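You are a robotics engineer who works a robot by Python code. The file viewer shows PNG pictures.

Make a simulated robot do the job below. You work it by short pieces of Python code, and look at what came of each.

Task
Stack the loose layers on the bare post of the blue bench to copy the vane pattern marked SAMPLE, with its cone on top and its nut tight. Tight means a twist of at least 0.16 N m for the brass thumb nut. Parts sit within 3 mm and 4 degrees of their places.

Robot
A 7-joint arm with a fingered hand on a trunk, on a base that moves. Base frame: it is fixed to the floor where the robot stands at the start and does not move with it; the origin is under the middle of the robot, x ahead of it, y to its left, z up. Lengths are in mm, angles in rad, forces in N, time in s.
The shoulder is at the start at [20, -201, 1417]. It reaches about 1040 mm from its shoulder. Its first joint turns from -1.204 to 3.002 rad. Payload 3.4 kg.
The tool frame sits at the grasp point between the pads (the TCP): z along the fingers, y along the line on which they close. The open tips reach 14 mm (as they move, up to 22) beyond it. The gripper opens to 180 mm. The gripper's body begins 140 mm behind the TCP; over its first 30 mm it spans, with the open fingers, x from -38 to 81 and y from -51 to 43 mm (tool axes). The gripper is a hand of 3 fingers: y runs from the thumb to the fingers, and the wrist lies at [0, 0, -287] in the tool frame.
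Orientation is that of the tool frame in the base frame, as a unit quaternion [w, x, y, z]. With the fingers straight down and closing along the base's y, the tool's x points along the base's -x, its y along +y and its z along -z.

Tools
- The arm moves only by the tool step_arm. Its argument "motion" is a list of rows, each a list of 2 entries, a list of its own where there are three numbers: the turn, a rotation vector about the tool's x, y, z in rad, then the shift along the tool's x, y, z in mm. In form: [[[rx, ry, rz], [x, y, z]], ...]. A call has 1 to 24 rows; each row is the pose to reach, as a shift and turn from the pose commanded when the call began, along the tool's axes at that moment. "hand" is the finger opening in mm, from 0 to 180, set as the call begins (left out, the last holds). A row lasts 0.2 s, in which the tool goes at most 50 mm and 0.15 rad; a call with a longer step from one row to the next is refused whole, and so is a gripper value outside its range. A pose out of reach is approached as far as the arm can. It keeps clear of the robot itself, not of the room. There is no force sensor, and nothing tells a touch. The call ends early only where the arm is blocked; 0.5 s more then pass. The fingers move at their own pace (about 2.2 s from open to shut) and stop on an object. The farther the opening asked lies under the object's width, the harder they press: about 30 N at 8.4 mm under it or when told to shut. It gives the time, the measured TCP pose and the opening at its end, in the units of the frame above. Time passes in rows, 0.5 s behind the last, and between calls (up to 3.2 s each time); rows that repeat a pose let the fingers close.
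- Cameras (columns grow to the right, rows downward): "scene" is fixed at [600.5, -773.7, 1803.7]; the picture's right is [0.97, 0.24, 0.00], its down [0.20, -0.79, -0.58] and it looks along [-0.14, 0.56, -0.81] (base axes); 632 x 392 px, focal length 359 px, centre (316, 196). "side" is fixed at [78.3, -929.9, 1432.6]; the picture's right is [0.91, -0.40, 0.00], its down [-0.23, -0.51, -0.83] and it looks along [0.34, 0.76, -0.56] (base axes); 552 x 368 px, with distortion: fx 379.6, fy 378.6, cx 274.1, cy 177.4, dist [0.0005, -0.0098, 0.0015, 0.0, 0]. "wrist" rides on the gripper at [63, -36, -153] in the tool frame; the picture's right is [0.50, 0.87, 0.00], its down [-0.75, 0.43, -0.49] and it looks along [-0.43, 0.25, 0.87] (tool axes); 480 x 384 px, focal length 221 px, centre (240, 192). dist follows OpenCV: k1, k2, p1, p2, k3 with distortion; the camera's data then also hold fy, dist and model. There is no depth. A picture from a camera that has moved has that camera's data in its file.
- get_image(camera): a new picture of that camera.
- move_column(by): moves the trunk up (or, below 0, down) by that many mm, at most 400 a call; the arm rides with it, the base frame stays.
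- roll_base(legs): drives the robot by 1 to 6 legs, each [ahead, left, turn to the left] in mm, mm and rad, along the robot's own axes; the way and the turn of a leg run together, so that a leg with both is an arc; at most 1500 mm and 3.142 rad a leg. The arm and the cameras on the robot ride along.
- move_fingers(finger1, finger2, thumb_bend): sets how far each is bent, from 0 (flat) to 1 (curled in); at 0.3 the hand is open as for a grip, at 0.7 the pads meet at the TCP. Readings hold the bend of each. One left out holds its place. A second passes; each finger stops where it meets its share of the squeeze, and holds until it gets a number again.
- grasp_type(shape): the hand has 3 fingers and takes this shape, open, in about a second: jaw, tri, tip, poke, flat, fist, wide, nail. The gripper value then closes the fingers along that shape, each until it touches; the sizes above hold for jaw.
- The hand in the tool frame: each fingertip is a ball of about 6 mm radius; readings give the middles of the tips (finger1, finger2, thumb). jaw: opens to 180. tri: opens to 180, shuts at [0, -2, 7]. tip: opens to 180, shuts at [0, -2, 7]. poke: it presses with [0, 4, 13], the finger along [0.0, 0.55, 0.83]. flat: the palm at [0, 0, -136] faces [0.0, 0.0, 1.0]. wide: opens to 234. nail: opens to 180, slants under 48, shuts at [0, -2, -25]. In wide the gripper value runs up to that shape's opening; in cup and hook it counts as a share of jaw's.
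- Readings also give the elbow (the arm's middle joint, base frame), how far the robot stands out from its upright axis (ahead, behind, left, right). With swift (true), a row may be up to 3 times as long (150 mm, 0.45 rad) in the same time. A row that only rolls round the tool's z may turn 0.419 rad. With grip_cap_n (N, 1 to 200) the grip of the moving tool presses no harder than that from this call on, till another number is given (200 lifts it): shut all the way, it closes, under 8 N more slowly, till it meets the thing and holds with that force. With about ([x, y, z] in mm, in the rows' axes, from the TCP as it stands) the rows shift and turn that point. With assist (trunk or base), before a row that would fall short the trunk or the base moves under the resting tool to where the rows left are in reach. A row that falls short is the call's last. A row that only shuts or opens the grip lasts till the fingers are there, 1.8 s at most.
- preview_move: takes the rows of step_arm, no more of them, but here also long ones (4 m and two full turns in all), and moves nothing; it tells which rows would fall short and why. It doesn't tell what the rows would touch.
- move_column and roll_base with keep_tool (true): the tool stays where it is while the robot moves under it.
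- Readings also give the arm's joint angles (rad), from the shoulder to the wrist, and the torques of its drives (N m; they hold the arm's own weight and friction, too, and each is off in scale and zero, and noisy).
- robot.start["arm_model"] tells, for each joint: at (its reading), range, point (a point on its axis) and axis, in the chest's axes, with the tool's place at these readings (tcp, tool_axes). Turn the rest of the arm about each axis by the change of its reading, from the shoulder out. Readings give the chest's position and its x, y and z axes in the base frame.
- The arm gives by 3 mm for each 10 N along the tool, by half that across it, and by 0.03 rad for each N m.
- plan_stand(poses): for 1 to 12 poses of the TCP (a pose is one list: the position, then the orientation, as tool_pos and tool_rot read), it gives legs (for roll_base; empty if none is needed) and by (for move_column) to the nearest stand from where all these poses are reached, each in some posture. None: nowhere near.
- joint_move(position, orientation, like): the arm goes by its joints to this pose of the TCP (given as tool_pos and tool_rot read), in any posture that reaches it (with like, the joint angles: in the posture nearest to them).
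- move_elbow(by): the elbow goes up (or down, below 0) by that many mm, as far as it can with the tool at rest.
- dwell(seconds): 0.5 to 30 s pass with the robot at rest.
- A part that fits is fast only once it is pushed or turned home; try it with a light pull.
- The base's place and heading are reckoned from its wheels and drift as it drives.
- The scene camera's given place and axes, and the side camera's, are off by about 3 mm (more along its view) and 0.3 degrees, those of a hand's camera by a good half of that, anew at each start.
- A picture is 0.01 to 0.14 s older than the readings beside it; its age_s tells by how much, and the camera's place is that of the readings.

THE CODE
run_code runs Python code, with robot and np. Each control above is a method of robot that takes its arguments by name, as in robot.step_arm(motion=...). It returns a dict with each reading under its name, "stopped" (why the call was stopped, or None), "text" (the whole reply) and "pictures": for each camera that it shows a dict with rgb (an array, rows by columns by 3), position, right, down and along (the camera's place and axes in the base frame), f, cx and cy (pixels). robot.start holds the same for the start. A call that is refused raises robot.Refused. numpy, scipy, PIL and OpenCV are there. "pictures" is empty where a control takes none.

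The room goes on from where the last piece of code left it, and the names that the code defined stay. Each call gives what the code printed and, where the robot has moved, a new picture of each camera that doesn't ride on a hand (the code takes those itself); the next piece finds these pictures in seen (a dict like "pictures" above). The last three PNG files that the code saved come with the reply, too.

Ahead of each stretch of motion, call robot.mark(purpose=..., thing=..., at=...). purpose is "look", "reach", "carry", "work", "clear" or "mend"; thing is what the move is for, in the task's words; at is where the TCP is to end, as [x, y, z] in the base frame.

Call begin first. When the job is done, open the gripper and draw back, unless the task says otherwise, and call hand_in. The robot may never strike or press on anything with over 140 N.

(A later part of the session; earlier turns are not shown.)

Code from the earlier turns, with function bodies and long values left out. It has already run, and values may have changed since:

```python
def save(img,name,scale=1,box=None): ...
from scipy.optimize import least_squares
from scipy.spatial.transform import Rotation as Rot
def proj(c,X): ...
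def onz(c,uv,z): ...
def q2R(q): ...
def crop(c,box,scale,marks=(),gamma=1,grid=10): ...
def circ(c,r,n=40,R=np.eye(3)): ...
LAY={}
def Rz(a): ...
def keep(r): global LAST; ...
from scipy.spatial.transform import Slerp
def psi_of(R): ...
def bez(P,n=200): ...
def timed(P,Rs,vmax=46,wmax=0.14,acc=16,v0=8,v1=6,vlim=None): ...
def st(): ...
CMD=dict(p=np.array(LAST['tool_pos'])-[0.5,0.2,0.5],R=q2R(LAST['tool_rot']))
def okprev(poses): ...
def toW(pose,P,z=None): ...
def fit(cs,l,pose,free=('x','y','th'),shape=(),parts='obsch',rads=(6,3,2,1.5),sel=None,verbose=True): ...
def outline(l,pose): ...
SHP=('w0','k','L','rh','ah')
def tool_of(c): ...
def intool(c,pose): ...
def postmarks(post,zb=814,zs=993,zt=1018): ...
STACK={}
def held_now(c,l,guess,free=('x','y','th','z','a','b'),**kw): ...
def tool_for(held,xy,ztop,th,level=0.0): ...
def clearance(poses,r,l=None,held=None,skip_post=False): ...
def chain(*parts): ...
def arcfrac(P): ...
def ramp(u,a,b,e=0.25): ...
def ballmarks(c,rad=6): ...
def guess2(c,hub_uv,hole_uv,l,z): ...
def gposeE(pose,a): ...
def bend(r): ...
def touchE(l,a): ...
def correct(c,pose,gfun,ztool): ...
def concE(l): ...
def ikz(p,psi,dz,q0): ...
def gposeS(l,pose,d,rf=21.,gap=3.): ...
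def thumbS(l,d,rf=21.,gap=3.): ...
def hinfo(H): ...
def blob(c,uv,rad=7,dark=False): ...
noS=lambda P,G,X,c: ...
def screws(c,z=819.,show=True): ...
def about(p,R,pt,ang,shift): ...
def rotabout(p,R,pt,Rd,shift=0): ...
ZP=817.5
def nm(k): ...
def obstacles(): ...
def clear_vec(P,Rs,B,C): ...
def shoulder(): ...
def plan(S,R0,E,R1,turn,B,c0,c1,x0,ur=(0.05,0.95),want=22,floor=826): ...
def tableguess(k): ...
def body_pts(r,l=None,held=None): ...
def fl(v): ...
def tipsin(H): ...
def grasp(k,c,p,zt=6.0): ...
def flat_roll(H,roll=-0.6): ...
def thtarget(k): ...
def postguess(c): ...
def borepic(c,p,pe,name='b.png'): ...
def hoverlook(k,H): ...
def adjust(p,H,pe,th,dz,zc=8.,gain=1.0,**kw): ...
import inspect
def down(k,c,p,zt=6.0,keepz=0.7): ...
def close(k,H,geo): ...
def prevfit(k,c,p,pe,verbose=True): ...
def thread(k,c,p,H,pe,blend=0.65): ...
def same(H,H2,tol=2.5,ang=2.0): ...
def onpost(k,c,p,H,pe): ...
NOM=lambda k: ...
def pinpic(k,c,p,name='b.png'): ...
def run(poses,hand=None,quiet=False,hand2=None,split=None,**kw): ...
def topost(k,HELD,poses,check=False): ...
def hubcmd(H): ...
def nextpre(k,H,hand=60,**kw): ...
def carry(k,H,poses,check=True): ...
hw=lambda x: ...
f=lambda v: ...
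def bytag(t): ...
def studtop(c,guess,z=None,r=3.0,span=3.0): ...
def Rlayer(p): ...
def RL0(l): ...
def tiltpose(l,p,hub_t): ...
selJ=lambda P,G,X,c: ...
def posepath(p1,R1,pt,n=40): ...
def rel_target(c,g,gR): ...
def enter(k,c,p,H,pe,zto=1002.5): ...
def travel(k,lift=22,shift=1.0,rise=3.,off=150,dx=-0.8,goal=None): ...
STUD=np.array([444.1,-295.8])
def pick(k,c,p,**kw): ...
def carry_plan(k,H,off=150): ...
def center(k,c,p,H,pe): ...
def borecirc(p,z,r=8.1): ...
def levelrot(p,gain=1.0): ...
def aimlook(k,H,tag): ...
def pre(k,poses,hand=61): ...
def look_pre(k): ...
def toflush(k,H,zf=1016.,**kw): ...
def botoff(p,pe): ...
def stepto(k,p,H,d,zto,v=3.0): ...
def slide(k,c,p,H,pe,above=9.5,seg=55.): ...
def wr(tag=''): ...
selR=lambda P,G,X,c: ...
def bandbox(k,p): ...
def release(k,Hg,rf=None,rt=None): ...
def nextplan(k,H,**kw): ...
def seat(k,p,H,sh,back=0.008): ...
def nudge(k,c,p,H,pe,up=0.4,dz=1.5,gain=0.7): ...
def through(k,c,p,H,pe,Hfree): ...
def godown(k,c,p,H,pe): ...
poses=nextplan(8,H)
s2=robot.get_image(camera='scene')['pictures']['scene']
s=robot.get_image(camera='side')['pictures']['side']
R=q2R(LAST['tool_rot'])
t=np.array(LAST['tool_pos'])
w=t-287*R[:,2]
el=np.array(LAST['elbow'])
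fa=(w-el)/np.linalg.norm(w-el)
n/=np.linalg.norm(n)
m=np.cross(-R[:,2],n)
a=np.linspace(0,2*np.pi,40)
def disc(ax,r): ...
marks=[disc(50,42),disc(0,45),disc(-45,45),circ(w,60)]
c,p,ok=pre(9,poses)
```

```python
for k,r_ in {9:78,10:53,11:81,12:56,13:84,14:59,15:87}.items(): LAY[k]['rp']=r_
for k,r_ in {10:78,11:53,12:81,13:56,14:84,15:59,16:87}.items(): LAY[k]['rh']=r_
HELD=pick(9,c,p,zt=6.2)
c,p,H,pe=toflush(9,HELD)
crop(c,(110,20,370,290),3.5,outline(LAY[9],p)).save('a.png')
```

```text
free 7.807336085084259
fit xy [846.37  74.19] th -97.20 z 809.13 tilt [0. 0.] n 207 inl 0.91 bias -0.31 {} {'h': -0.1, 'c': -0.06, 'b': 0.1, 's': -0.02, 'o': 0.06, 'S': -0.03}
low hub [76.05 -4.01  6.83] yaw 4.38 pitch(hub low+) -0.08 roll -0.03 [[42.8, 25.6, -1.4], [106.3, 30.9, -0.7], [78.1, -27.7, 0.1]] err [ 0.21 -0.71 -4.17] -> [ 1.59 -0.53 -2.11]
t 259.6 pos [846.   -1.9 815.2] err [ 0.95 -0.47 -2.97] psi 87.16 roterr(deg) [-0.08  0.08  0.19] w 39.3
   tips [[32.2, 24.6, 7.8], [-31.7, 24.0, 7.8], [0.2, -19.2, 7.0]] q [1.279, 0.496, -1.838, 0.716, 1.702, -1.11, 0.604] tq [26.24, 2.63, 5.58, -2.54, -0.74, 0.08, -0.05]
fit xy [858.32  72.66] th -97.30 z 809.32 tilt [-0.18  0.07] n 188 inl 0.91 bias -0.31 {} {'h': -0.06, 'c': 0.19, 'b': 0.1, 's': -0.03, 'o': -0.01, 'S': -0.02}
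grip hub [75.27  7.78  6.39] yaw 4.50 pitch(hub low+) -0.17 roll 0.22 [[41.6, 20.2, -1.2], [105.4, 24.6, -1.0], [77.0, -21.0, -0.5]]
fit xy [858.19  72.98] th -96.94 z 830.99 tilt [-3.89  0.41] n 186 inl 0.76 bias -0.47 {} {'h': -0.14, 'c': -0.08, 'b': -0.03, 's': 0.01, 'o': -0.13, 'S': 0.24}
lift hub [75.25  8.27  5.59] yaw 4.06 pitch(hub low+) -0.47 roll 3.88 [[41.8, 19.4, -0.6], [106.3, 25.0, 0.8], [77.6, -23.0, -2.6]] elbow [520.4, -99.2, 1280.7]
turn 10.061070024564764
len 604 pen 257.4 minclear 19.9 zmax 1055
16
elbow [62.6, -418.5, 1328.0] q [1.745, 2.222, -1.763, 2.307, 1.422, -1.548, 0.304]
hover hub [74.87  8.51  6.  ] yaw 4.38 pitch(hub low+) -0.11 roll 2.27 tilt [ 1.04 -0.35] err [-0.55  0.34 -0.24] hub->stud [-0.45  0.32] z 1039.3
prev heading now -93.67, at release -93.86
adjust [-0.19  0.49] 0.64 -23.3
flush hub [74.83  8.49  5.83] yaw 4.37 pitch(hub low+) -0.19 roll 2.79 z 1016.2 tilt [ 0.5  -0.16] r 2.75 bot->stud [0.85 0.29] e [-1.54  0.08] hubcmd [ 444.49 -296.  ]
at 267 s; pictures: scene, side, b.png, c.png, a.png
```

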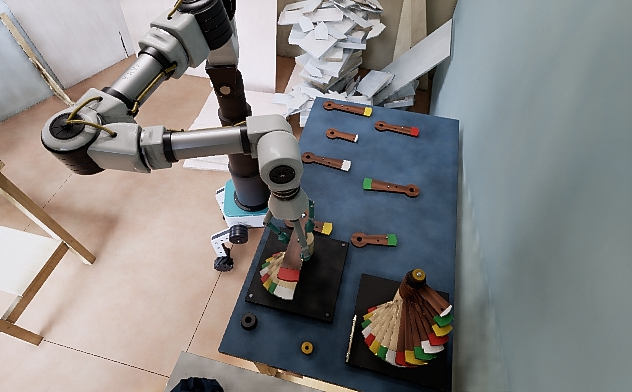

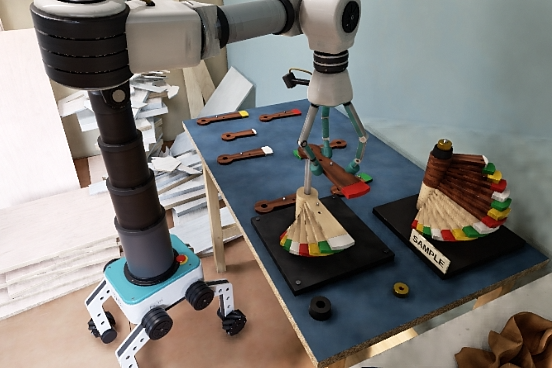

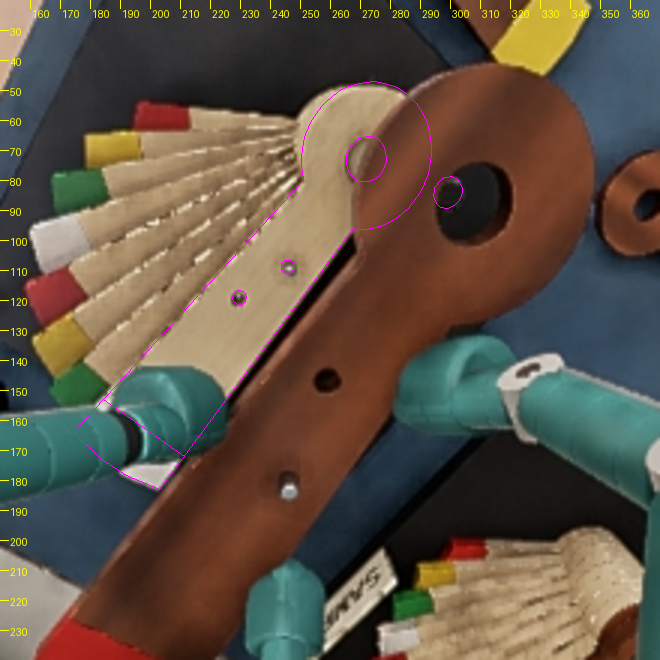

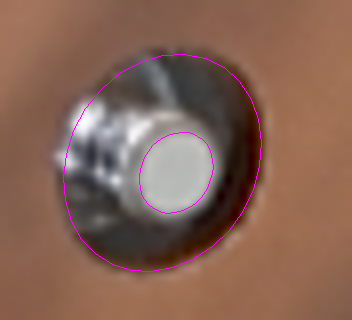

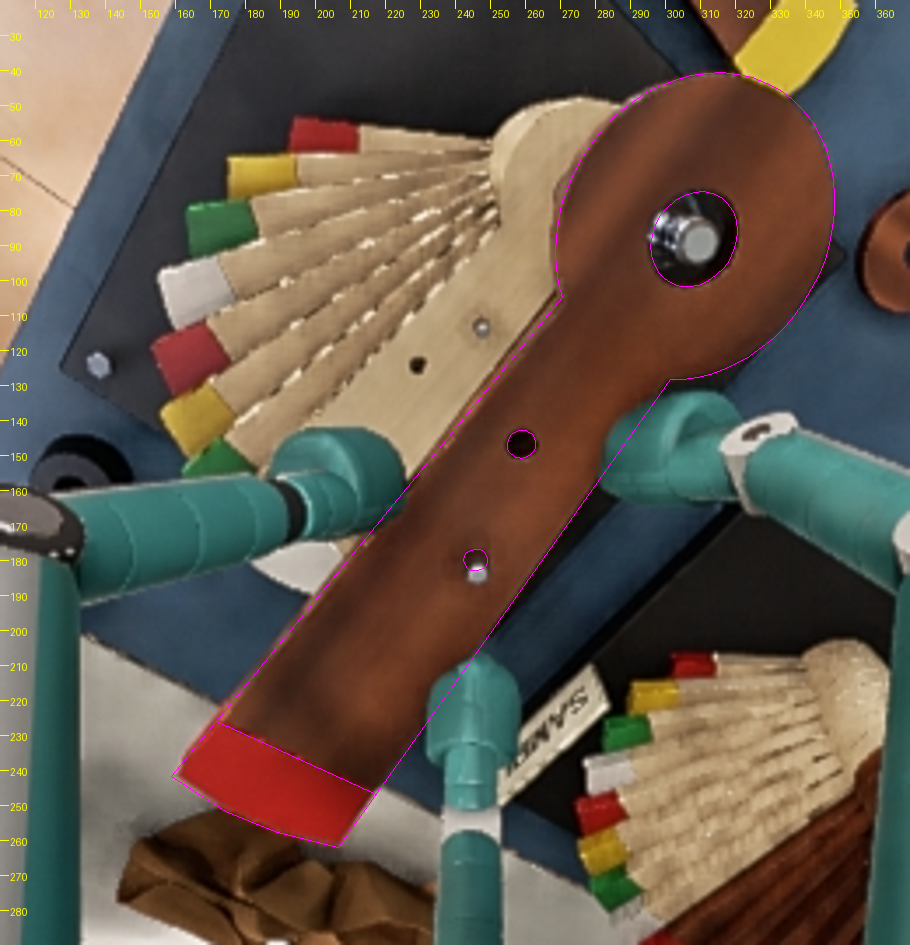

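```python
c,p,H,sh=godown(9,c,p,H,pe)
c,p,H=seat(9,p,H,sh)
```

```text
cent hub [74.78  8.57  5.99] yaw 4.39 pitch(hub low+) -0.16 roll 2.84 z 1007.2 tilt [ 0.52 -0.16] r 3.04 bot->stud [-0.36 -0.34] e [-0.91  0.57] hubcmd [ 445.15 -295.86]
probe hub [74.8   8.55  6.01] yaw 4.41 pitch(hub low+) -0.14 roll 3.30 z 1001.9 tilt [ 0.07 -0.21] r 2.81 bot->stud [0.09 0.31] e [-1.1  0.1] hubcmd [ 444.92 -296.03]
slide z 959.8 hub [74.72  7.92  5.5 ] yaw 3.97 pitch(hub low+) -0.38 roll 2.74 D [-0.08 -0.62 -0.51] tilt [0.62 0.05] hubcmd [ 444.26 -295.73] dth -0.45
slide z 917.6 hub [74.63  8.07  5.37] yaw 4.03 pitch(hub low+) -0.50 roll 1.61 D [-0.09  0.15 -0.13] tilt [1.74 0.1 ] hubcmd [ 443.74 -295.71] dth -0.33
seat dz 10.2 extra 0.2 th -86.67 -> -87.00 -> -87.00 pitch 0.10 -> 1.54
seat hub [74.25  7.82  3.98] yaw 3.77 pitch(hub low+) -1.74 roll 2.13 D [-0.38 -0.25 -1.39] tilt [1.42 2.56] z-want 0.94 nom-th -0.37 [[32.1, 25.4, 8.1], [-33.2, 24.7, 7.9], [-0.2, -18.1, 7.0]]
at 273 s; pictures: scene, side, c.png, b.png, a.png
```

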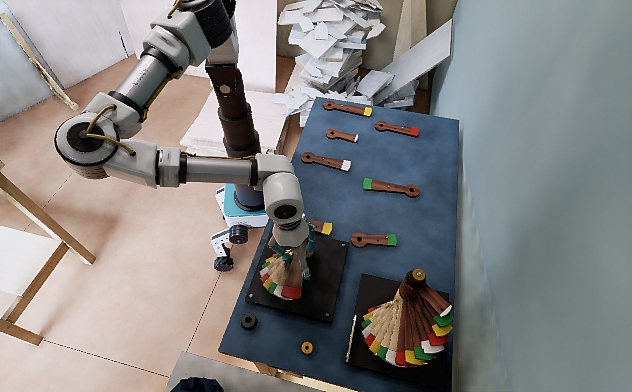

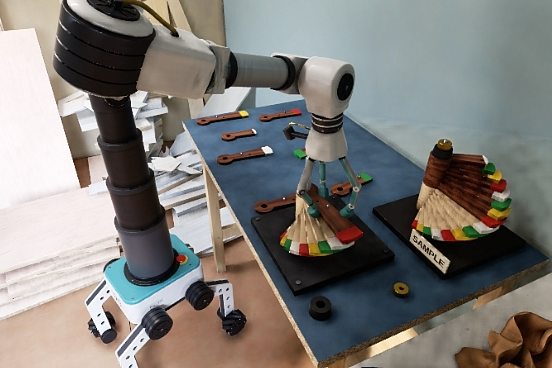

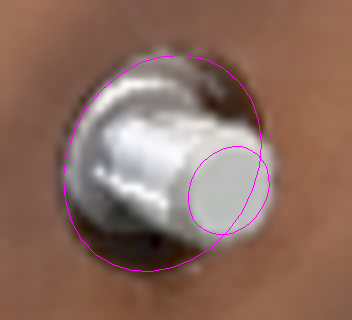

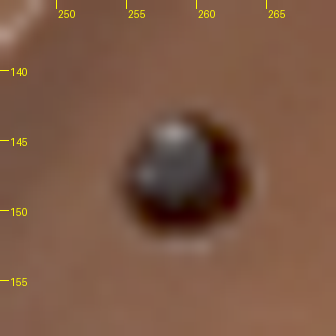

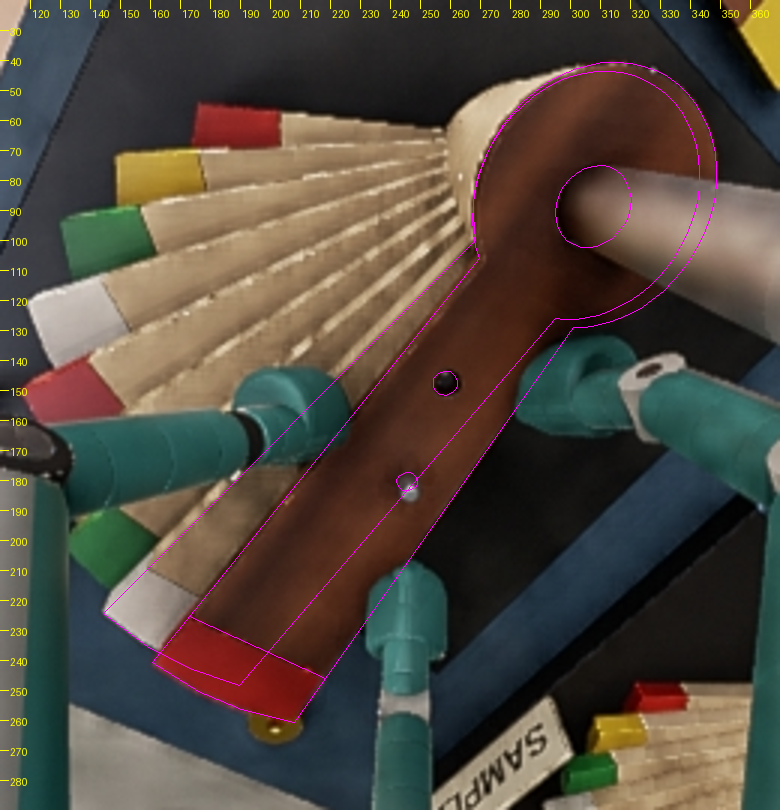

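```python
src=inspect.getsource(seat).replace("zt=ZP+10*k+0.6*","zt=ZP+10*k+0.7+0.6*")
import linecache
def redefine(src,name='redef%d'):
    fn=name%len(linecache.cache);linecache.cache[fn]=(len(src),None,src.splitlines(True),fn);exec(compile(src,fn,'exec'),globals())
redefine(src)
poses=nextplan(9,H)
for q,Q in poses[::3]: print(q,round(np.degrees(psi_of(Q))),'D %.0f'%np.linalg.norm(q+[0,0,287]-shoulder()))
c,p,ok=pre(10,poses)
```

```text
fit xy [ 444.15 -296.22] th -86.42 z 909.36 tilt [0.15 3.32] n 124 inl 0.69 bias 0.24 {} {'h': 0.02, 'c': -0.29, 'b': 0.13, 'o': -0.0, 's': -0.01}
RELEASED 9 rf 52.6 z-want 1.86 nom-th -0.58 tilt [0.15 3.32] hub [73.93  7.66  2.56] yaw 3.48 pitch(hub low+) -2.59 roll 3.28
  gaps [1.8 0.5 8.5]
len 866 pen 0.3 minclear 21.4 zmax 989
turn 86.55595919859094
23 True
[ 448.32 -372.42  912.87] 97 D 478
[ 489.89 -354.11  968.16] 98 D 477
[ 556.43 -242.62  988.83] 111 D 465
[ 560.83 -108.95  978.19] 127 D 432
[536.8   21.89 956.7 ] 144 D 415
[502.67 149.69 930.55] 161 D 432
[467.92 276.35 900.04] 178 D 489
[445.87 382.99 857.65] -176 D 567
  elbow [360.0, -366.1, 1370.8] tcp [555.3, -66.8, 973.8]
  elbow [510.0, 68.4, 1296.8] tcp [447.8, 390.6, 842.0]
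q [1.41, 0.099, -2.061, 1.742, 1.297, -1.114, 0.443] [[31.8, 18.6, 7.0], [-31.6, 18.1, 7.1], [0.6, -37.1, 6.4]]
fit xy [367.62 382.3 ] th -0.43 z 807.49 tilt [0. 0.] n 212 inl 0.97 bias -0.45 {'w0': 12.074, 'k': 0.079, 'L': 176.677, 'rh': 78.455, 'ah': -3.473} {'h': -0.21, 'c': -0.01, 'b': 0.06, 's': -0.04, 'o': -0.02, 'S': 0.03}
pre ok True hub [80.06 -1.96 33.54] yaw 4.15 pitch(hub low+) -0.10 roll -0.05 [ 2.07  0.28 -3.83] pin below 78.0
at 281 s; pictures: scene, side, b.png, c.png, a.png
```

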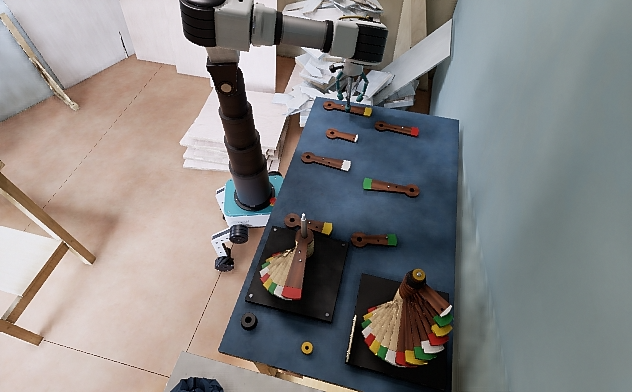

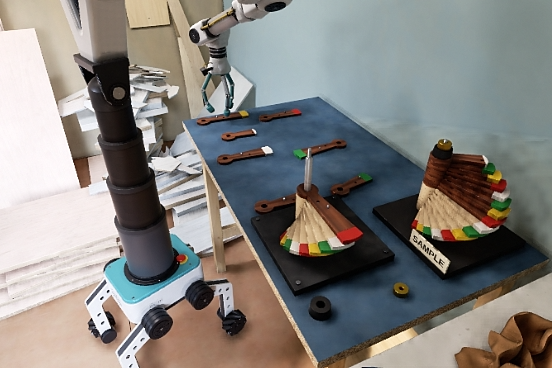

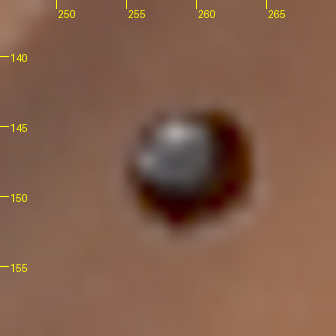

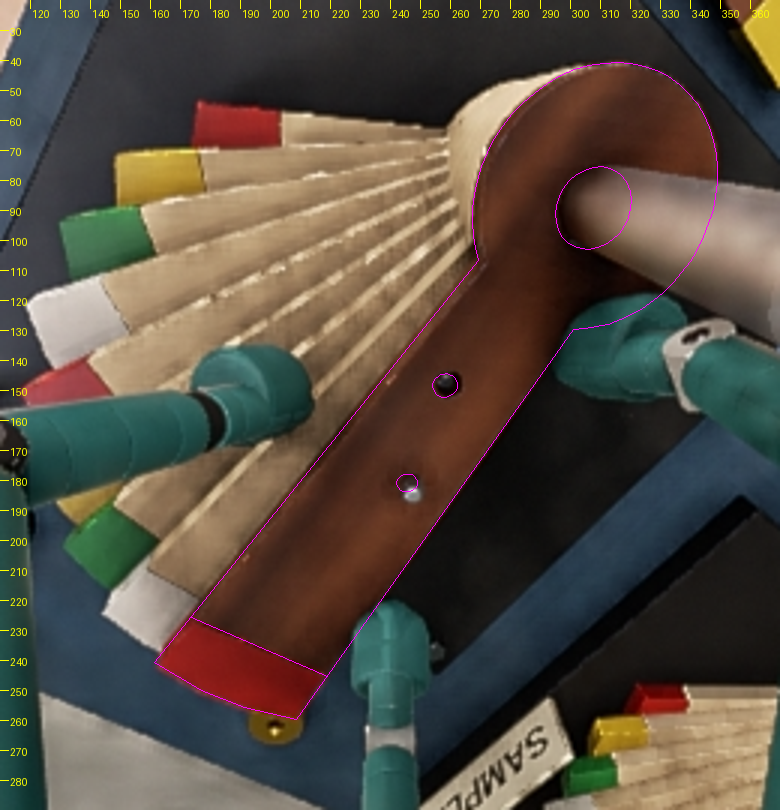

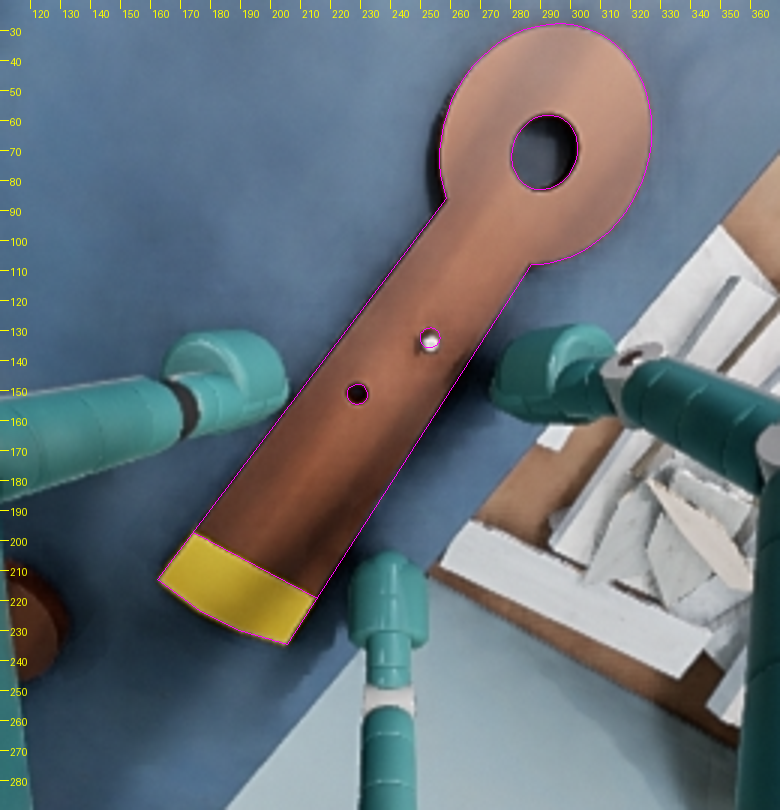

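```python
selD=lambda P,G,X,c:(G!='S')&~((G=='o')&(P[:,1]<-6))
cc=bytag('rel9')
for s_ in (selD,selR):
    q,_=fit(cc,LAY[9],[444.8,-295.8,np.radians(-86.3),908.2,0,0.04],('x','y','th','z','a','b'),sel=s_,rads=(3,2,1.5))
q,_=fit(cc,LAY[9],[444.8,-295.8,np.radians(-86.3),908.2,-0.015,0.04],('x','y','th','z','b'),sel=selD,rads=(3,2,1.5))
crop(cc,(140,25,370,270),4,outline(LAY[9],q),gamma=0.7).save('b.png')
print(SHP)
SHP2=('w0','k','L')
l=dict(LAY[10]);l['rh']=78.;l['ah']=np.radians(-3.5)
p,l=fit(c,l,p,('x','y','th','z'),shape=SHP2,rads=(3,2,1.5));print(hinfo(intool(c,p)))
```

```text
fit xy [ 444.96 -295.47] th -86.71 z 908.13 tilt [1.65 2.63] n 100 inl 0.84 bias -0.45 {} {'h': -0.02, 'c': -0.12, 'b': 0.09, 'o': 0.03, 's': -0.02}
fit xy [ 444.88 -295.43] th -86.62 z 908.18 tilt [0.21 2.44] n 97 inl 0.82 bias -0.40 {} {'h': 0.0, 'c': 0.02, 'b': 0.12, 'o': 0.07, 's': -0.03}
fit xy [ 444.88 -295.44] th -86.57 z 908.29 tilt [-0.86  2.4 ] n 100 inl 0.82 bias -0.37 {} {'h': -0.0, 'c': 0.03, 'b': 0.27, 'o': 0.04, 's': -0.04}
('w0', 'k', 'L', 'rh', 'ah')
fit xy [367.63 382.28] th -0.43 z 807.56 tilt [0. 0.] n 212 inl 0.97 bias -0.45 {'w0': 12.075, 'k': 0.079, 'L': 176.616} {'h': -0.39, 'c': -0.01, 'b': 0.05, 's': -0.05, 'o': -0.01, 'S': 0.03}
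hub [80.04 -1.97 33.47] yaw 4.15 pitch(hub low+) -0.10 roll -0.05
at 281 s; pictures: b.png
```

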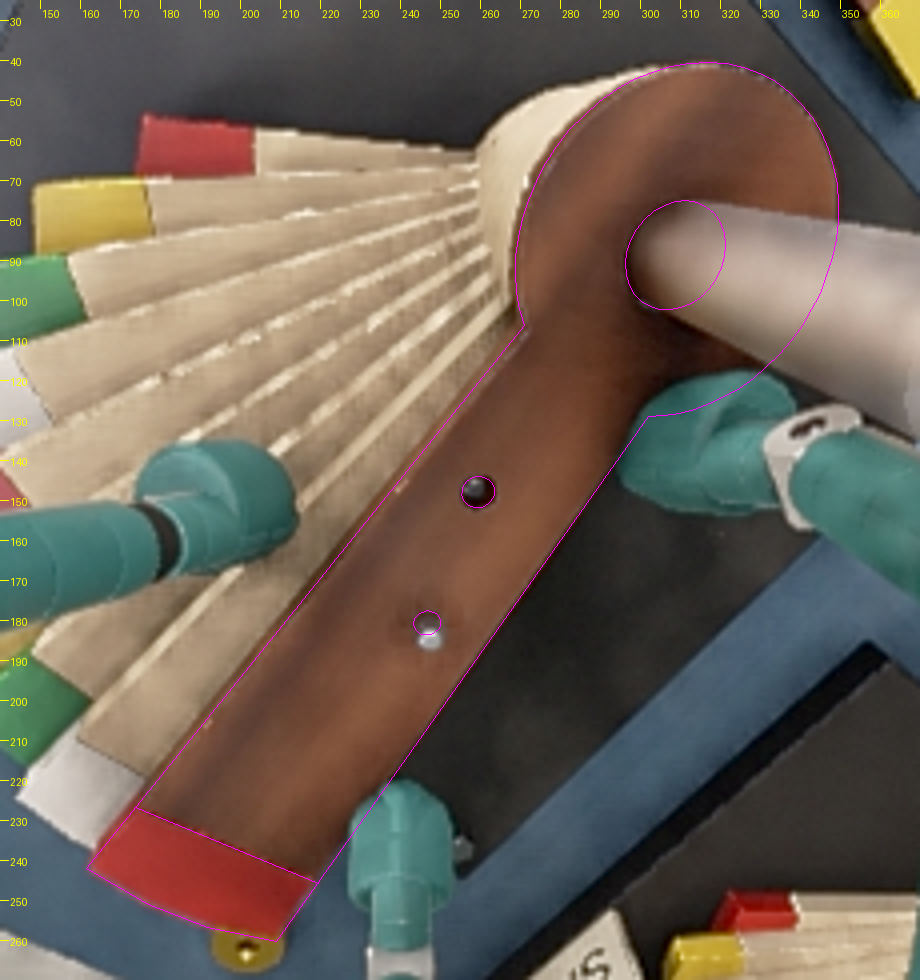

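```python
STACK[9]=np.array([444.9,-295.45,np.radians(-86.6),908.2,0,np.radians(2.45)])
noS0=noS;noS=selD
def pick(k,c,p,**kw):
    c,p,H,geo,ok=down(k,c,p,**kw)
    assert ok,'low'
    H=close(k,H,geo)
    hp,_=tool_for(H,STUD,ZP+10*k,thtarget(k))
    robot.mark(purpose='carry',thing=nm(k),at=fl(hp))
    run([(CMD['p']+[0,0,z],CMD['R']) for z in (2.5,9,22)],quiet=True)
    c=wr('lift%d'%k);p,H2,_=held_now(c,LAY[k],H,sel=noS);print('lift',hinfo(H2),tipsin(H2),'elbow',LAST['elbow'])
    crop(c,(110,20,370,290),3,outline(LAY[k],p)).save('a.png')
    assert np.linalg.norm(H2[0]-H[0])<4.5 and H2[0][2]+H2[1][2,0]*H2[0][0]<8.3 and p[3]>822,'lift'
    p[4]=np.clip(p[4],np.radians(-2.3),np.radians(-0.8)) if H2[0][1]>H[0][1]-1 and H2[0][1]>5 else p[4]
    return intool(c,p)
c,p,ok=look_pre(10)
HELD=pick(10,c,p,zt=6.3)
c,p,H,pe=toflush(10,HELD)
c,p,H,sh=godown(10,c,p,H,pe)
c,p,H=seat(10,p,H,sh)
```

```text
fit xy [367.62 382.3 ] th -0.43 z 807.46 tilt [0. 0.] n 211 inl 0.97 bias -0.44 {'w0': 12.068, 'k': 0.079, 'L': 176.707, 'rh': 78.459, 'ah': -3.477} {'h': -0.22, 'c': -0.02, 'b': 0.07, 's': -0.03, 'o': -0.02, 'S': 0.03}
pre ok True hub [80.06 -1.96 33.57] yaw 4.15 pitch(hub low+) -0.10 roll -0.05 [ 2.07  0.28 -3.83] pin below 78.0
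free 7.311750714217396
fit xy [367.65 382.75] th -0.57 z 808.25 tilt [0. 0.] n 206 inl 0.99 bias -0.43 {} {'h': -0.19, 'c': 0.1, 'b': 0.24, 's': -0.02, 'o': -0.04, 'S': 0.01}
low hub [76.13 -3.29  6.54] yaw 4.23 pitch(hub low+) -0.04 roll 0.02 [[42.6, 25.1, -0.4], [105.9, 29.3, -0.5], [77.8, -28.1, 0.2]] err [ 2.07  0.28 -3.83] -> [ 1.65  0.36 -1.59]
t 283.3 pos [443.3 389.7 814.7] err [ 1.54 -0.83 -1.75] psi -176.22 roterr(deg) [-0.45 -0.13 -0.19] w 41.2
   tips [[31.7, 19.3, 7.1], [-31.6, 18.5, 6.4], [0.7, -27.2, 8.4]] q [1.361, 0.079, -2.082, 1.691, 1.264, -1.096, 0.438] tq [19.6, -1.77, 8.05, 0.35, -0.63, 0.6, -0.1]
fit xy [366.69 387.93] th -0.67 z 809.73 tilt [0.78 0.18] n 189 inl 0.98 bias -0.50 {} {'h': -0.35, 'c': 0.01, 'b': 0.13, 's': -0.06, 'o': 0.04, 'S': -0.0}
grip hub [75.84  1.92  6.77] yaw 4.40 pitch(hub low+) -0.24 roll -1.06 [[42.7, 20.7, -0.5], [105.8, 24.8, 0.3], [77.2, -23.3, -0.9]]
fit xy [367.69 388.23] th -0.49 z 829.22 tilt [0.88 0.32] n 119 inl 0.95 bias -0.48 {} {'h': -0.26, 'c': 0.04, 'b': 0.08, 'o': 0.01, 's': 0.0}
lift hub [76.04  1.95  6.89] yaw 4.16 pitch(hub low+) -0.36 roll -0.85 [[43.0, 20.5, -0.2], [106.2, 24.3, 0.8], [78.3, -23.7, -2.0]] elbow [509.6, 68.3, 1288.2]
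turn -79.58040052913266
len 825 pen 0.1 minclear 19.7 zmax 1059
21
elbow [99.7, -419.2, 1299.1] q [1.936, 2.145, -1.876, 2.236, 1.407, -1.709, 0.188]
hover hub [75.41  2.11  7.38] yaw 4.31 pitch(hub low+) -0.24 roll -2.07 tilt [ 1.32 -0.4 ] err [-0.1   0.48 -0.7 ] hub->stud [-0.46  0.46] z 1038.4
prev heading now -86.05, at release -86.60
adjust [-0.19  0.7 ] 0.09 -22.4
flush hub [75.46  2.28  7.67] yaw 4.39 pitch(hub low+) -0.09 roll -1.58 z 1016.4 tilt [ 0.84 -0.45] r 2.74 bot->stud [-0.47  0.12] e [-0.07  0.22] hubcmd [ 444.67 -295.89]
cent hub [75.4   2.24  7.51] yaw 4.33 pitch(hub low+) -0.18 roll -1.71 z 1007.9 tilt [ 0.99 -0.34] r 3.11 bot->stud [-0.16  0.5 ] e [-0.05 -0.18] hubcmd [ 444.35 -295.88]
probe hub [75.19  1.88  6.61] yaw 4.08 pitch(hub low+) -0.65 roll -2.12 z 1001.9 tilt [1.4  0.14] r 2.91 bot->stud [-0.04  0.62] e [-0.04 -0.43] hubcmd [ 443.99 -295.89]
slide z 964.4 hub [75.22  2.36  6.82] yaw 4.43 pitch(hub low+) -0.77 roll -1.61 D [0.03 0.48 0.21] tilt [1.01 0.11] hubcmd [ 444.35 -295.09] dth 0.28
slide z 914.2 hub [78.03 10.3  20.2 ] yaw 11.57 pitch(hub low+) 17.05 roll 20.21 D [ 2.8   7.94 13.38] tilt [-21.57 -18.34] hubcmd [ 451.63 -290.07] dth 10.76
Traceback (most recent call last):
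  File "code117", line 18, in <module>
    c,p,H,sh=godown(10,c,p,H,pe)
             ~~~~~~^^^^^^^^^^^^^
  File "code108", line 20, in godown
    return slide(k,c,p,H2,pe)
  File "code101", line 45, in slide
    crop(c,(110,20,370,290),3.5,outline(LAY[k],p)).save('a.png');raise RuntimeError('rubs')
                                                                 ^^^^^^^^^^^^^^^^^^^^^^^^^^
RuntimeError: rubs
at 296 s; pictures: scene, side, b.png, c.png, a.png
```

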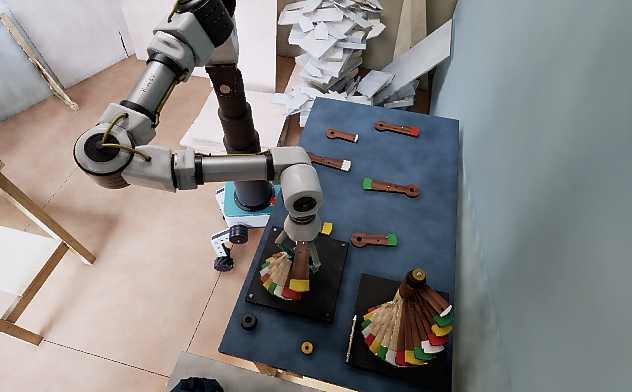

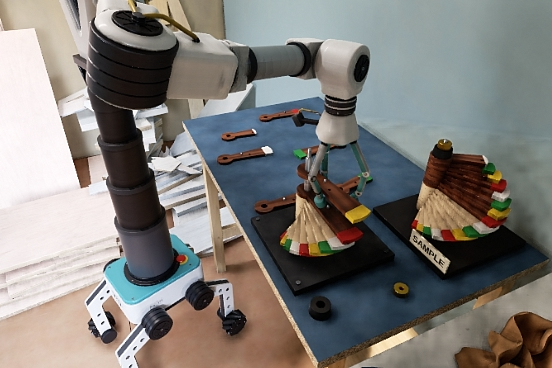

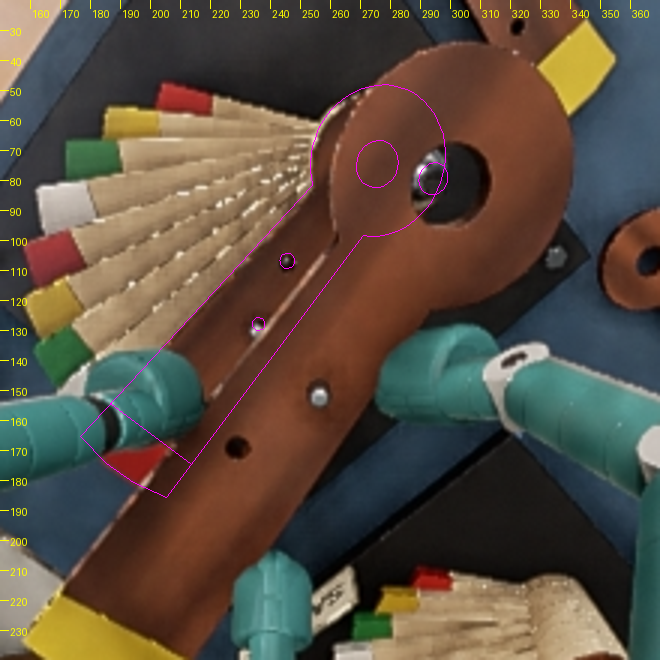

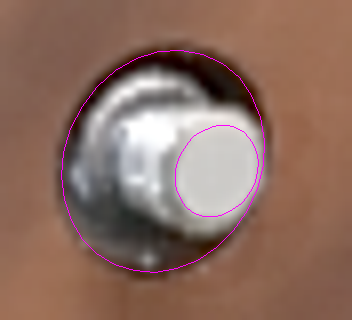

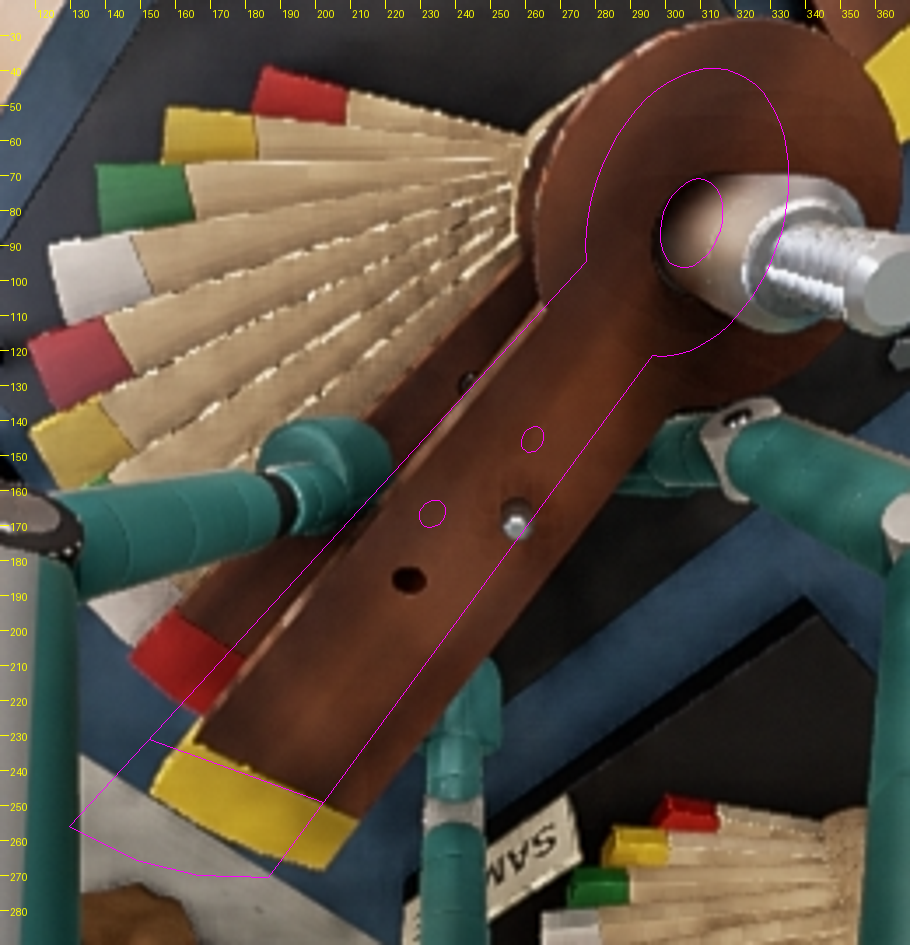

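```python
st()
c=wr('jam10');l=LAY[10];hw=lambda x:l['w0']+l['k']*x;hole=l['rh']*np.array([np.cos(l['ah']),np.sin(l['ah'])]);xb=l['L']-28
obs=[(hole,(226.9,185.7)),([xb,hw(xb)],(212.3,254.3)),([xb,-hw(xb)],(166.3,232.)),([22.1,-13.8],(267,106.)),([0,0],(311.5,87.5))]
f=lambda v:np.concatenate([(proj(c,toW(v,np.array([P],float)))[0]-u) for P,u in obs])
r=least_squares(f,[444,-296,np.radians(-80),960,0,0.1],x_scale=[1,1,.01,1,.01,.01]);print(r.x[:2],np.degrees(r.x[[2,4,5]]),r.x[3],r.fun.round(1))
pj,_=fit(c,l,r.x,('x','y','th','z','a','b'),rads=(4,3,2,1.5),sel=noS0)
crop(c,(130,10,400,290),4.3,outline(l,pj),gamma=0.75).save('a.png')
s=robot.get_image(camera='side')['pictures']['side'];crop(s,(285,135,385,245),9,outline(l,pj)[:4],gamma=0.75).save('b.png')
s2=robot.get_image(camera='scene')['pictures']['scene'];crop(s2,(265,215,345,305),9,[],gamma=0.75).save('c.png')
Hj=intool(c,pj);print(hinfo(Hj),tipsin(Hj))
```

```text
t 296.4 pos [ 461.5 -366.8  935.9] err [-0.15  1.21  0.59] psi 104.55 roterr(deg) [-0.32  0.07 -0.12] w 36.7
   tips [[32.0, 17.9, 6.3], [-31.8, 17.9, 7.6], [0.3, -22.5, 9.4]] q [1.923, 2.124, -2.197, 2.152, 1.225, -1.422, 0.194] tq [-2.02, -6.42, 9.04, 1.8, -0.9, 0.01, -0.02]
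[ 444.93 -294.89] [-79.13   0.17   4.95] 957.8463708895202 [ 0.9 -1.4  1.5  0.7 -1.7 -0.6 -1.   1.6  0.4 -0.5]
fit xy [ 444.61 -295.38] th -79.19 z 962.71 tilt [0.11 6.63] n 127 inl 0.72 bias -0.32 {} {'h': 0.01, 'c': -0.06, 'b': 0.74, 'o': -0.07, 's': -0.01}
hub [ 73.88   0.93 -28.16] yaw 3.51 pitch(hub low+) -7.10 roll -0.79 [[44.7, 19.1, -29.4], [108.1, 23.1, -22.9], [79.0, -19.3, -27.7]]
at 296 s; pictures: a.png, b.png, c.png
```

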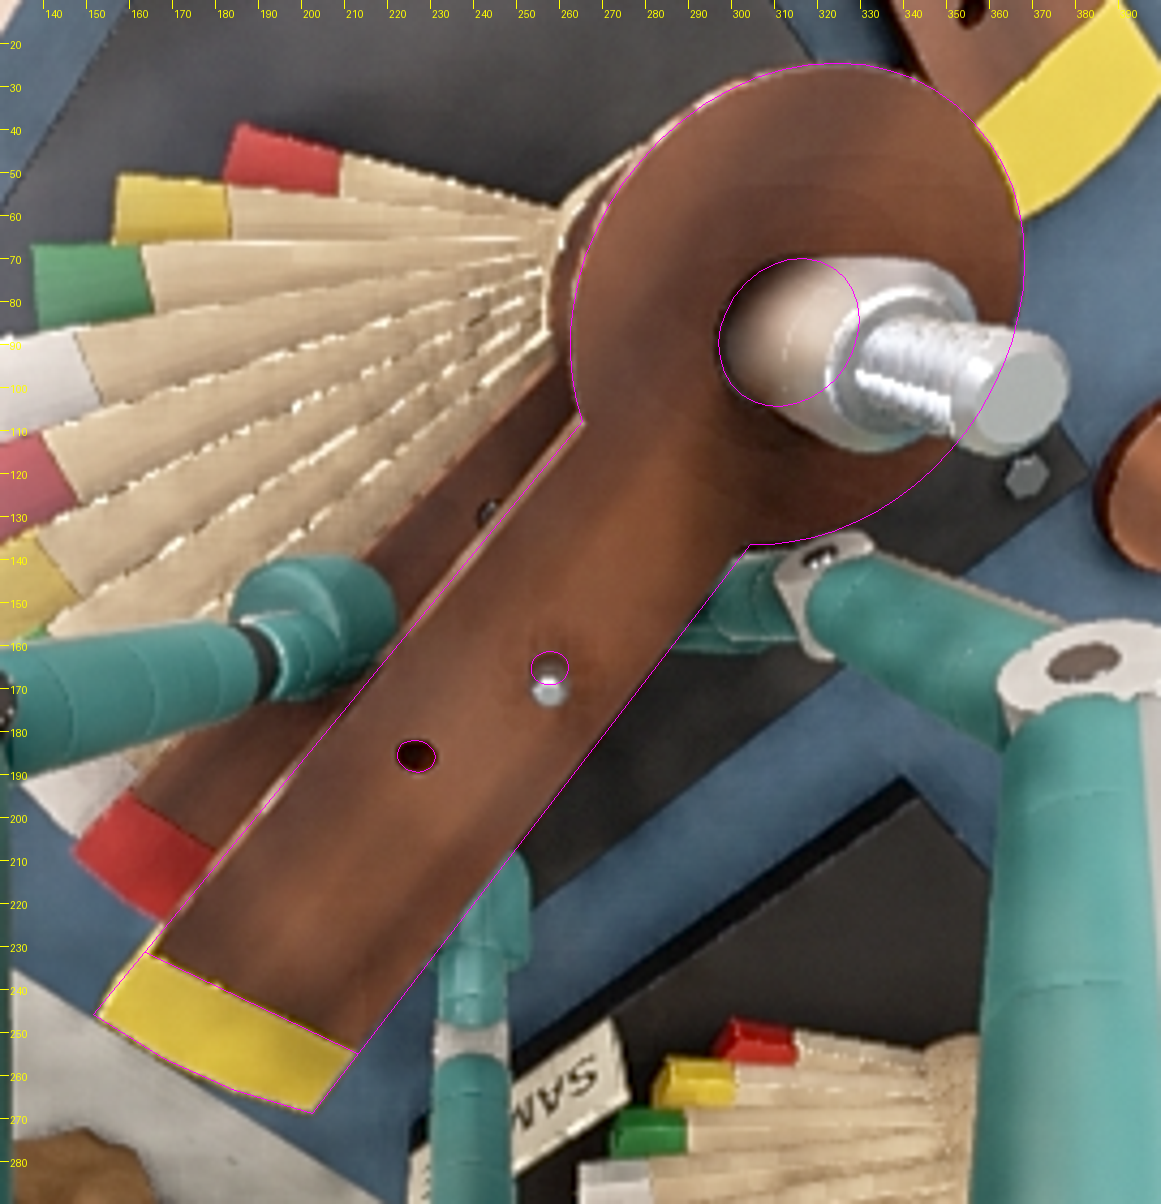

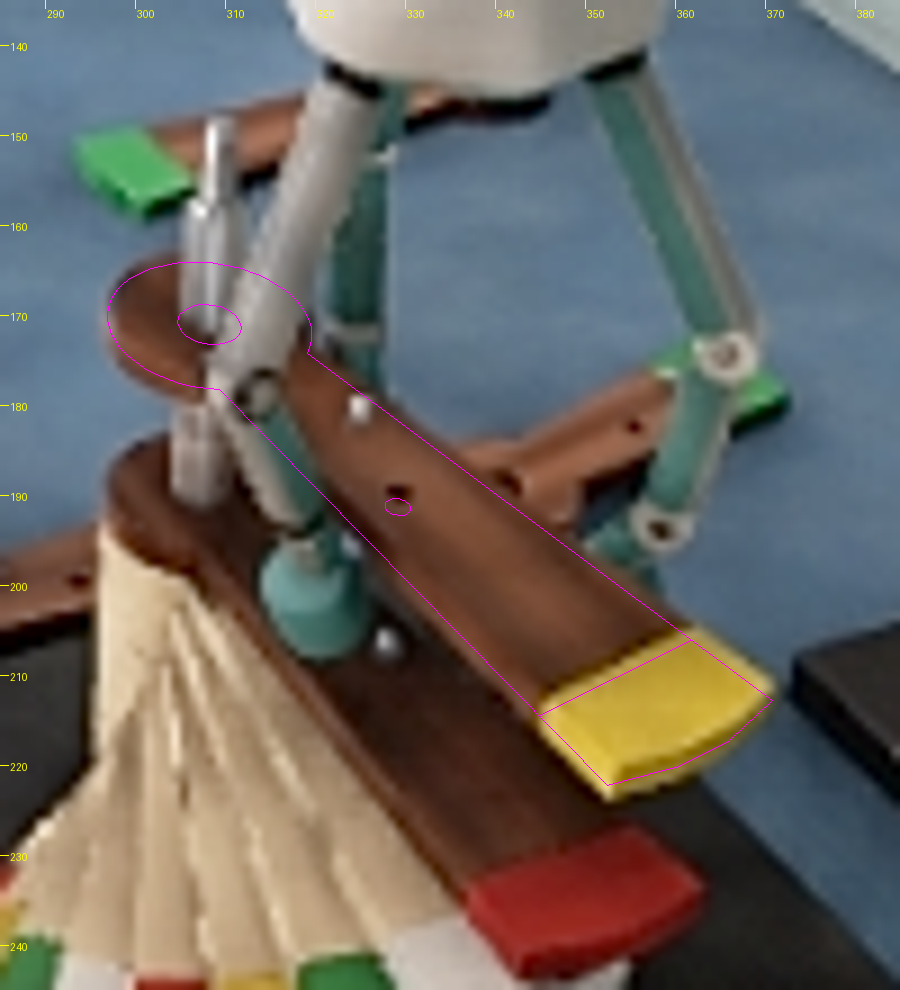

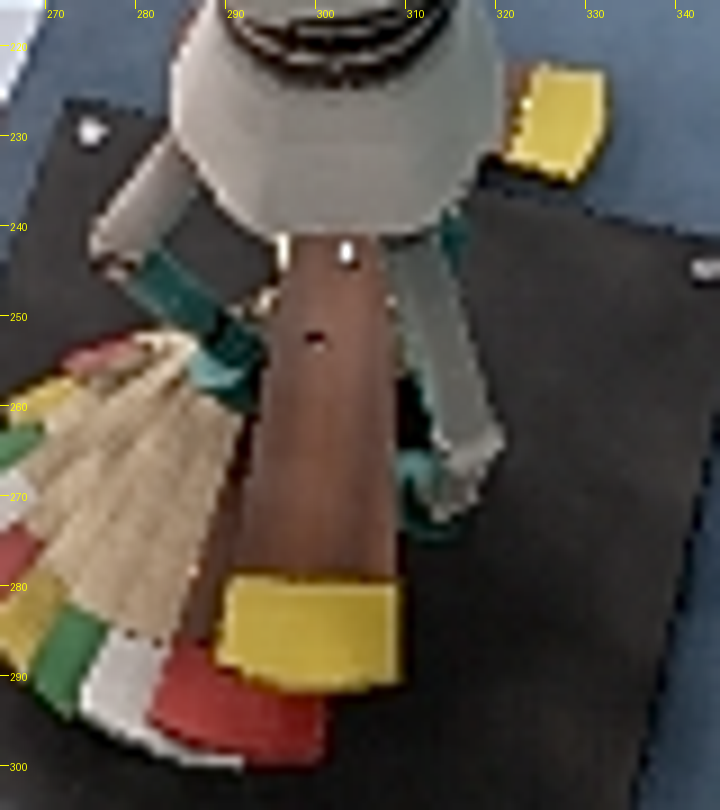

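```python
PJ=pj.copy();PJ[5]=np.radians(6.2)
g,gR=tiltpose(LAY[10],PJ,[75,17.9-6-3.6-12.07,4.5])
robot.mark(purpose='mend',thing=nm(10),at=fl(g))
keep(robot.move_fingers(thumb_bend=bend(39)))
c=wr('jam10b');pj,_=fit(c,LAY[10],PJ,('x','y','th','z','a','b'),rads=(3,2,1.5),sel=noS0);Hj=intool(c,pj);print(hinfo(Hj),tipsin(Hj))
assert abs(pj[3]-PJ[3])<2.5 and abs(pj[2]-PJ[2])<0.02
q,Q=rel_target(c,g,gR)
g0,_=tiltpose(LAY[10],PJ,[76,17.9-6-5.5-12.07,-17]);q0,_=rel_target(c,g0,gR)
g1,_=tiltpose(LAY[10],PJ,[75,17.9-6-5.0-12.07,-2]);q1,_=rel_target(c,g1,gR)
P=bez([CMD['p'],q0,q0,q1,q],50);Rs=Slerp([0,1],Rot.from_matrix([CMD['R'],Q]))(np.clip(np.linspace(0,2,50),0,1)).as_matrix()
Rl=Rlayer(PJ);hub=np.array([PJ[0],PJ[1],PJ[3]]);e=tool_of(c)[0]-CMD['p']
for i in (0,6,12,20,30,40,49): print([np.round(Rl.T@(P[i]+e+Rs[i]@np.array(f)-hub),1).tolist() for f in LAST['fingertips']])
PLAN=timed(P,Rs,vmax=6,wmax=0.04,acc=2,v0=2.5,v1=2);print(len(PLAN),okprev(PLAN))
crop(c,(130,10,400,290),3,outline(l,pj),gamma=0.75).save('a.png')
```

```text
fit xy [ 444.64 -295.51] th -79.25 z 962.67 tilt [0.43 6.73] n 128 inl 0.76 bias -0.25 {} {'h': 0.04, 'c': -0.09, 'b': 0.15, 'o': -0.05, 's': 0.0}
hub [ 73.6    1.07 -28.15] yaw 3.54 pitch(hub low+) -7.18 roll -1.07 [[44.5, 18.8, -29.5], [107.8, 22.9, -22.8], [80.2, -37.3, -26.0]]
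[[44.2, 18.8, -29.7], [107.6, 23.1, -23.9], [80.2, -37.2, -26.9]]
[[43.4, 22.1, -27.6], [107.0, 26.7, -23.6], [79.7, -33.8, -26.0]]
[[42.8, 24.3, -25.4], [106.4, 29.0, -23.1], [79.3, -31.5, -25.0]]
[[42.1, 25.7, -21.3], [105.7, 30.8, -21.4], [78.9, -29.8, -22.5]]
[[41.5, 26.1, -14.9], [105.1, 31.4, -16.4], [78.4, -29.3, -17.1]]
[[41.2, 25.7, -7.7], [104.7, 31.0, -9.2], [78.1, -29.7, -9.8]]
[[41.1, 24.8, -1.7], [104.6, 30.1, -3.2], [78.0, -30.6, -3.9]]
7 True
at 297 s; pictures: scene, side, a.png
```

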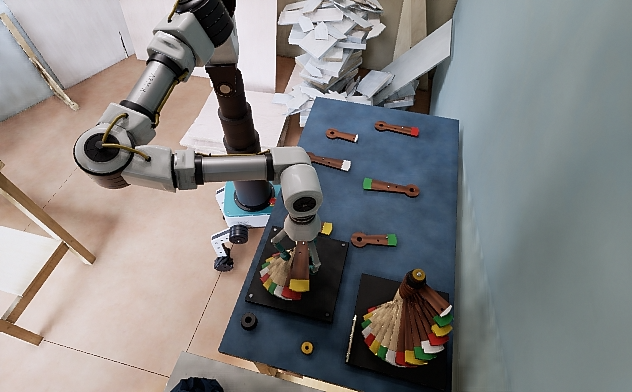

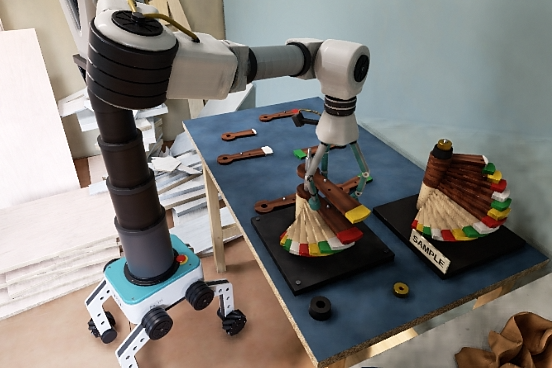

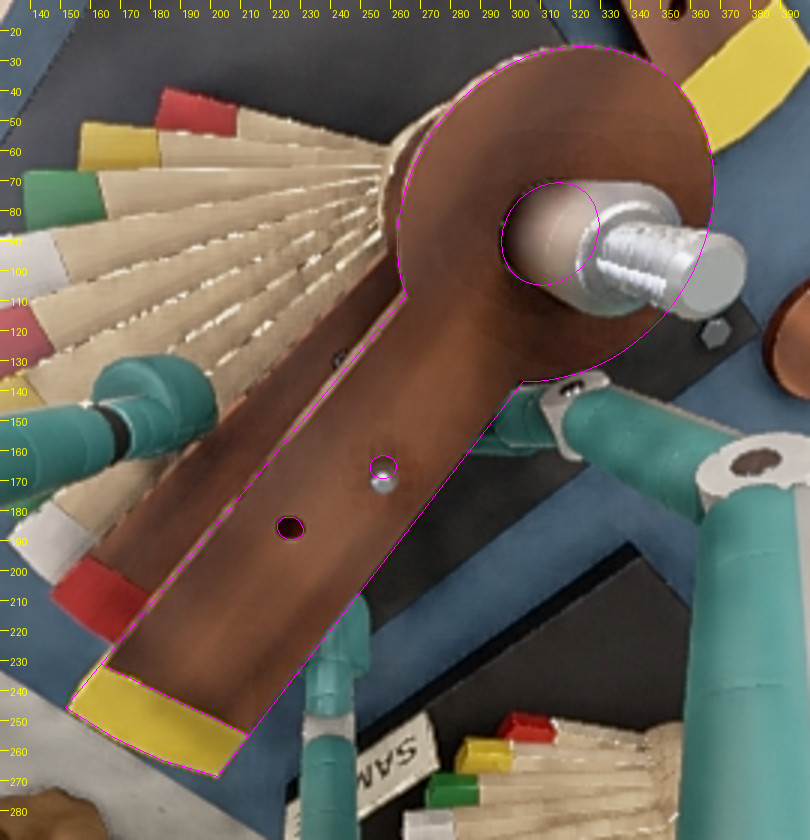

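```python
run(PLAN,quiet=True)
c=wr('jam10c');pj,_=fit(c,LAY[10],PJ,('x','y','th','z','a','b'),rads=(4,3,2,1.5),sel=noS);Hj=intool(c,pj);print(hinfo(Hj),tipsin(Hj))
crop(c,(110,20,370,290),3.5,outline(l,pj),gamma=0.75).save('b.png')
print(hubcmd(Hj))
```

```text
fit xy [ 445.44 -295.91] th -78.98 z 962.21 tilt [-0.01  6.62] n 120 inl 0.90 bias -0.20 {} {'h': 0.04, 'c': -0.09, 'b': 0.18, 'o': -0.06, 's': -0.03}
hub [74.52 -5.82  4.14] yaw 4.43 pitch(hub low+) -0.48 roll 0.03 [[40.6, 26.9, -1.8], [104.2, 31.9, -2.6], [77.2, -28.7, -3.6]]
[ 442.44 -297.22  963.45]
at 299 s; pictures: scene, side, b.png
```

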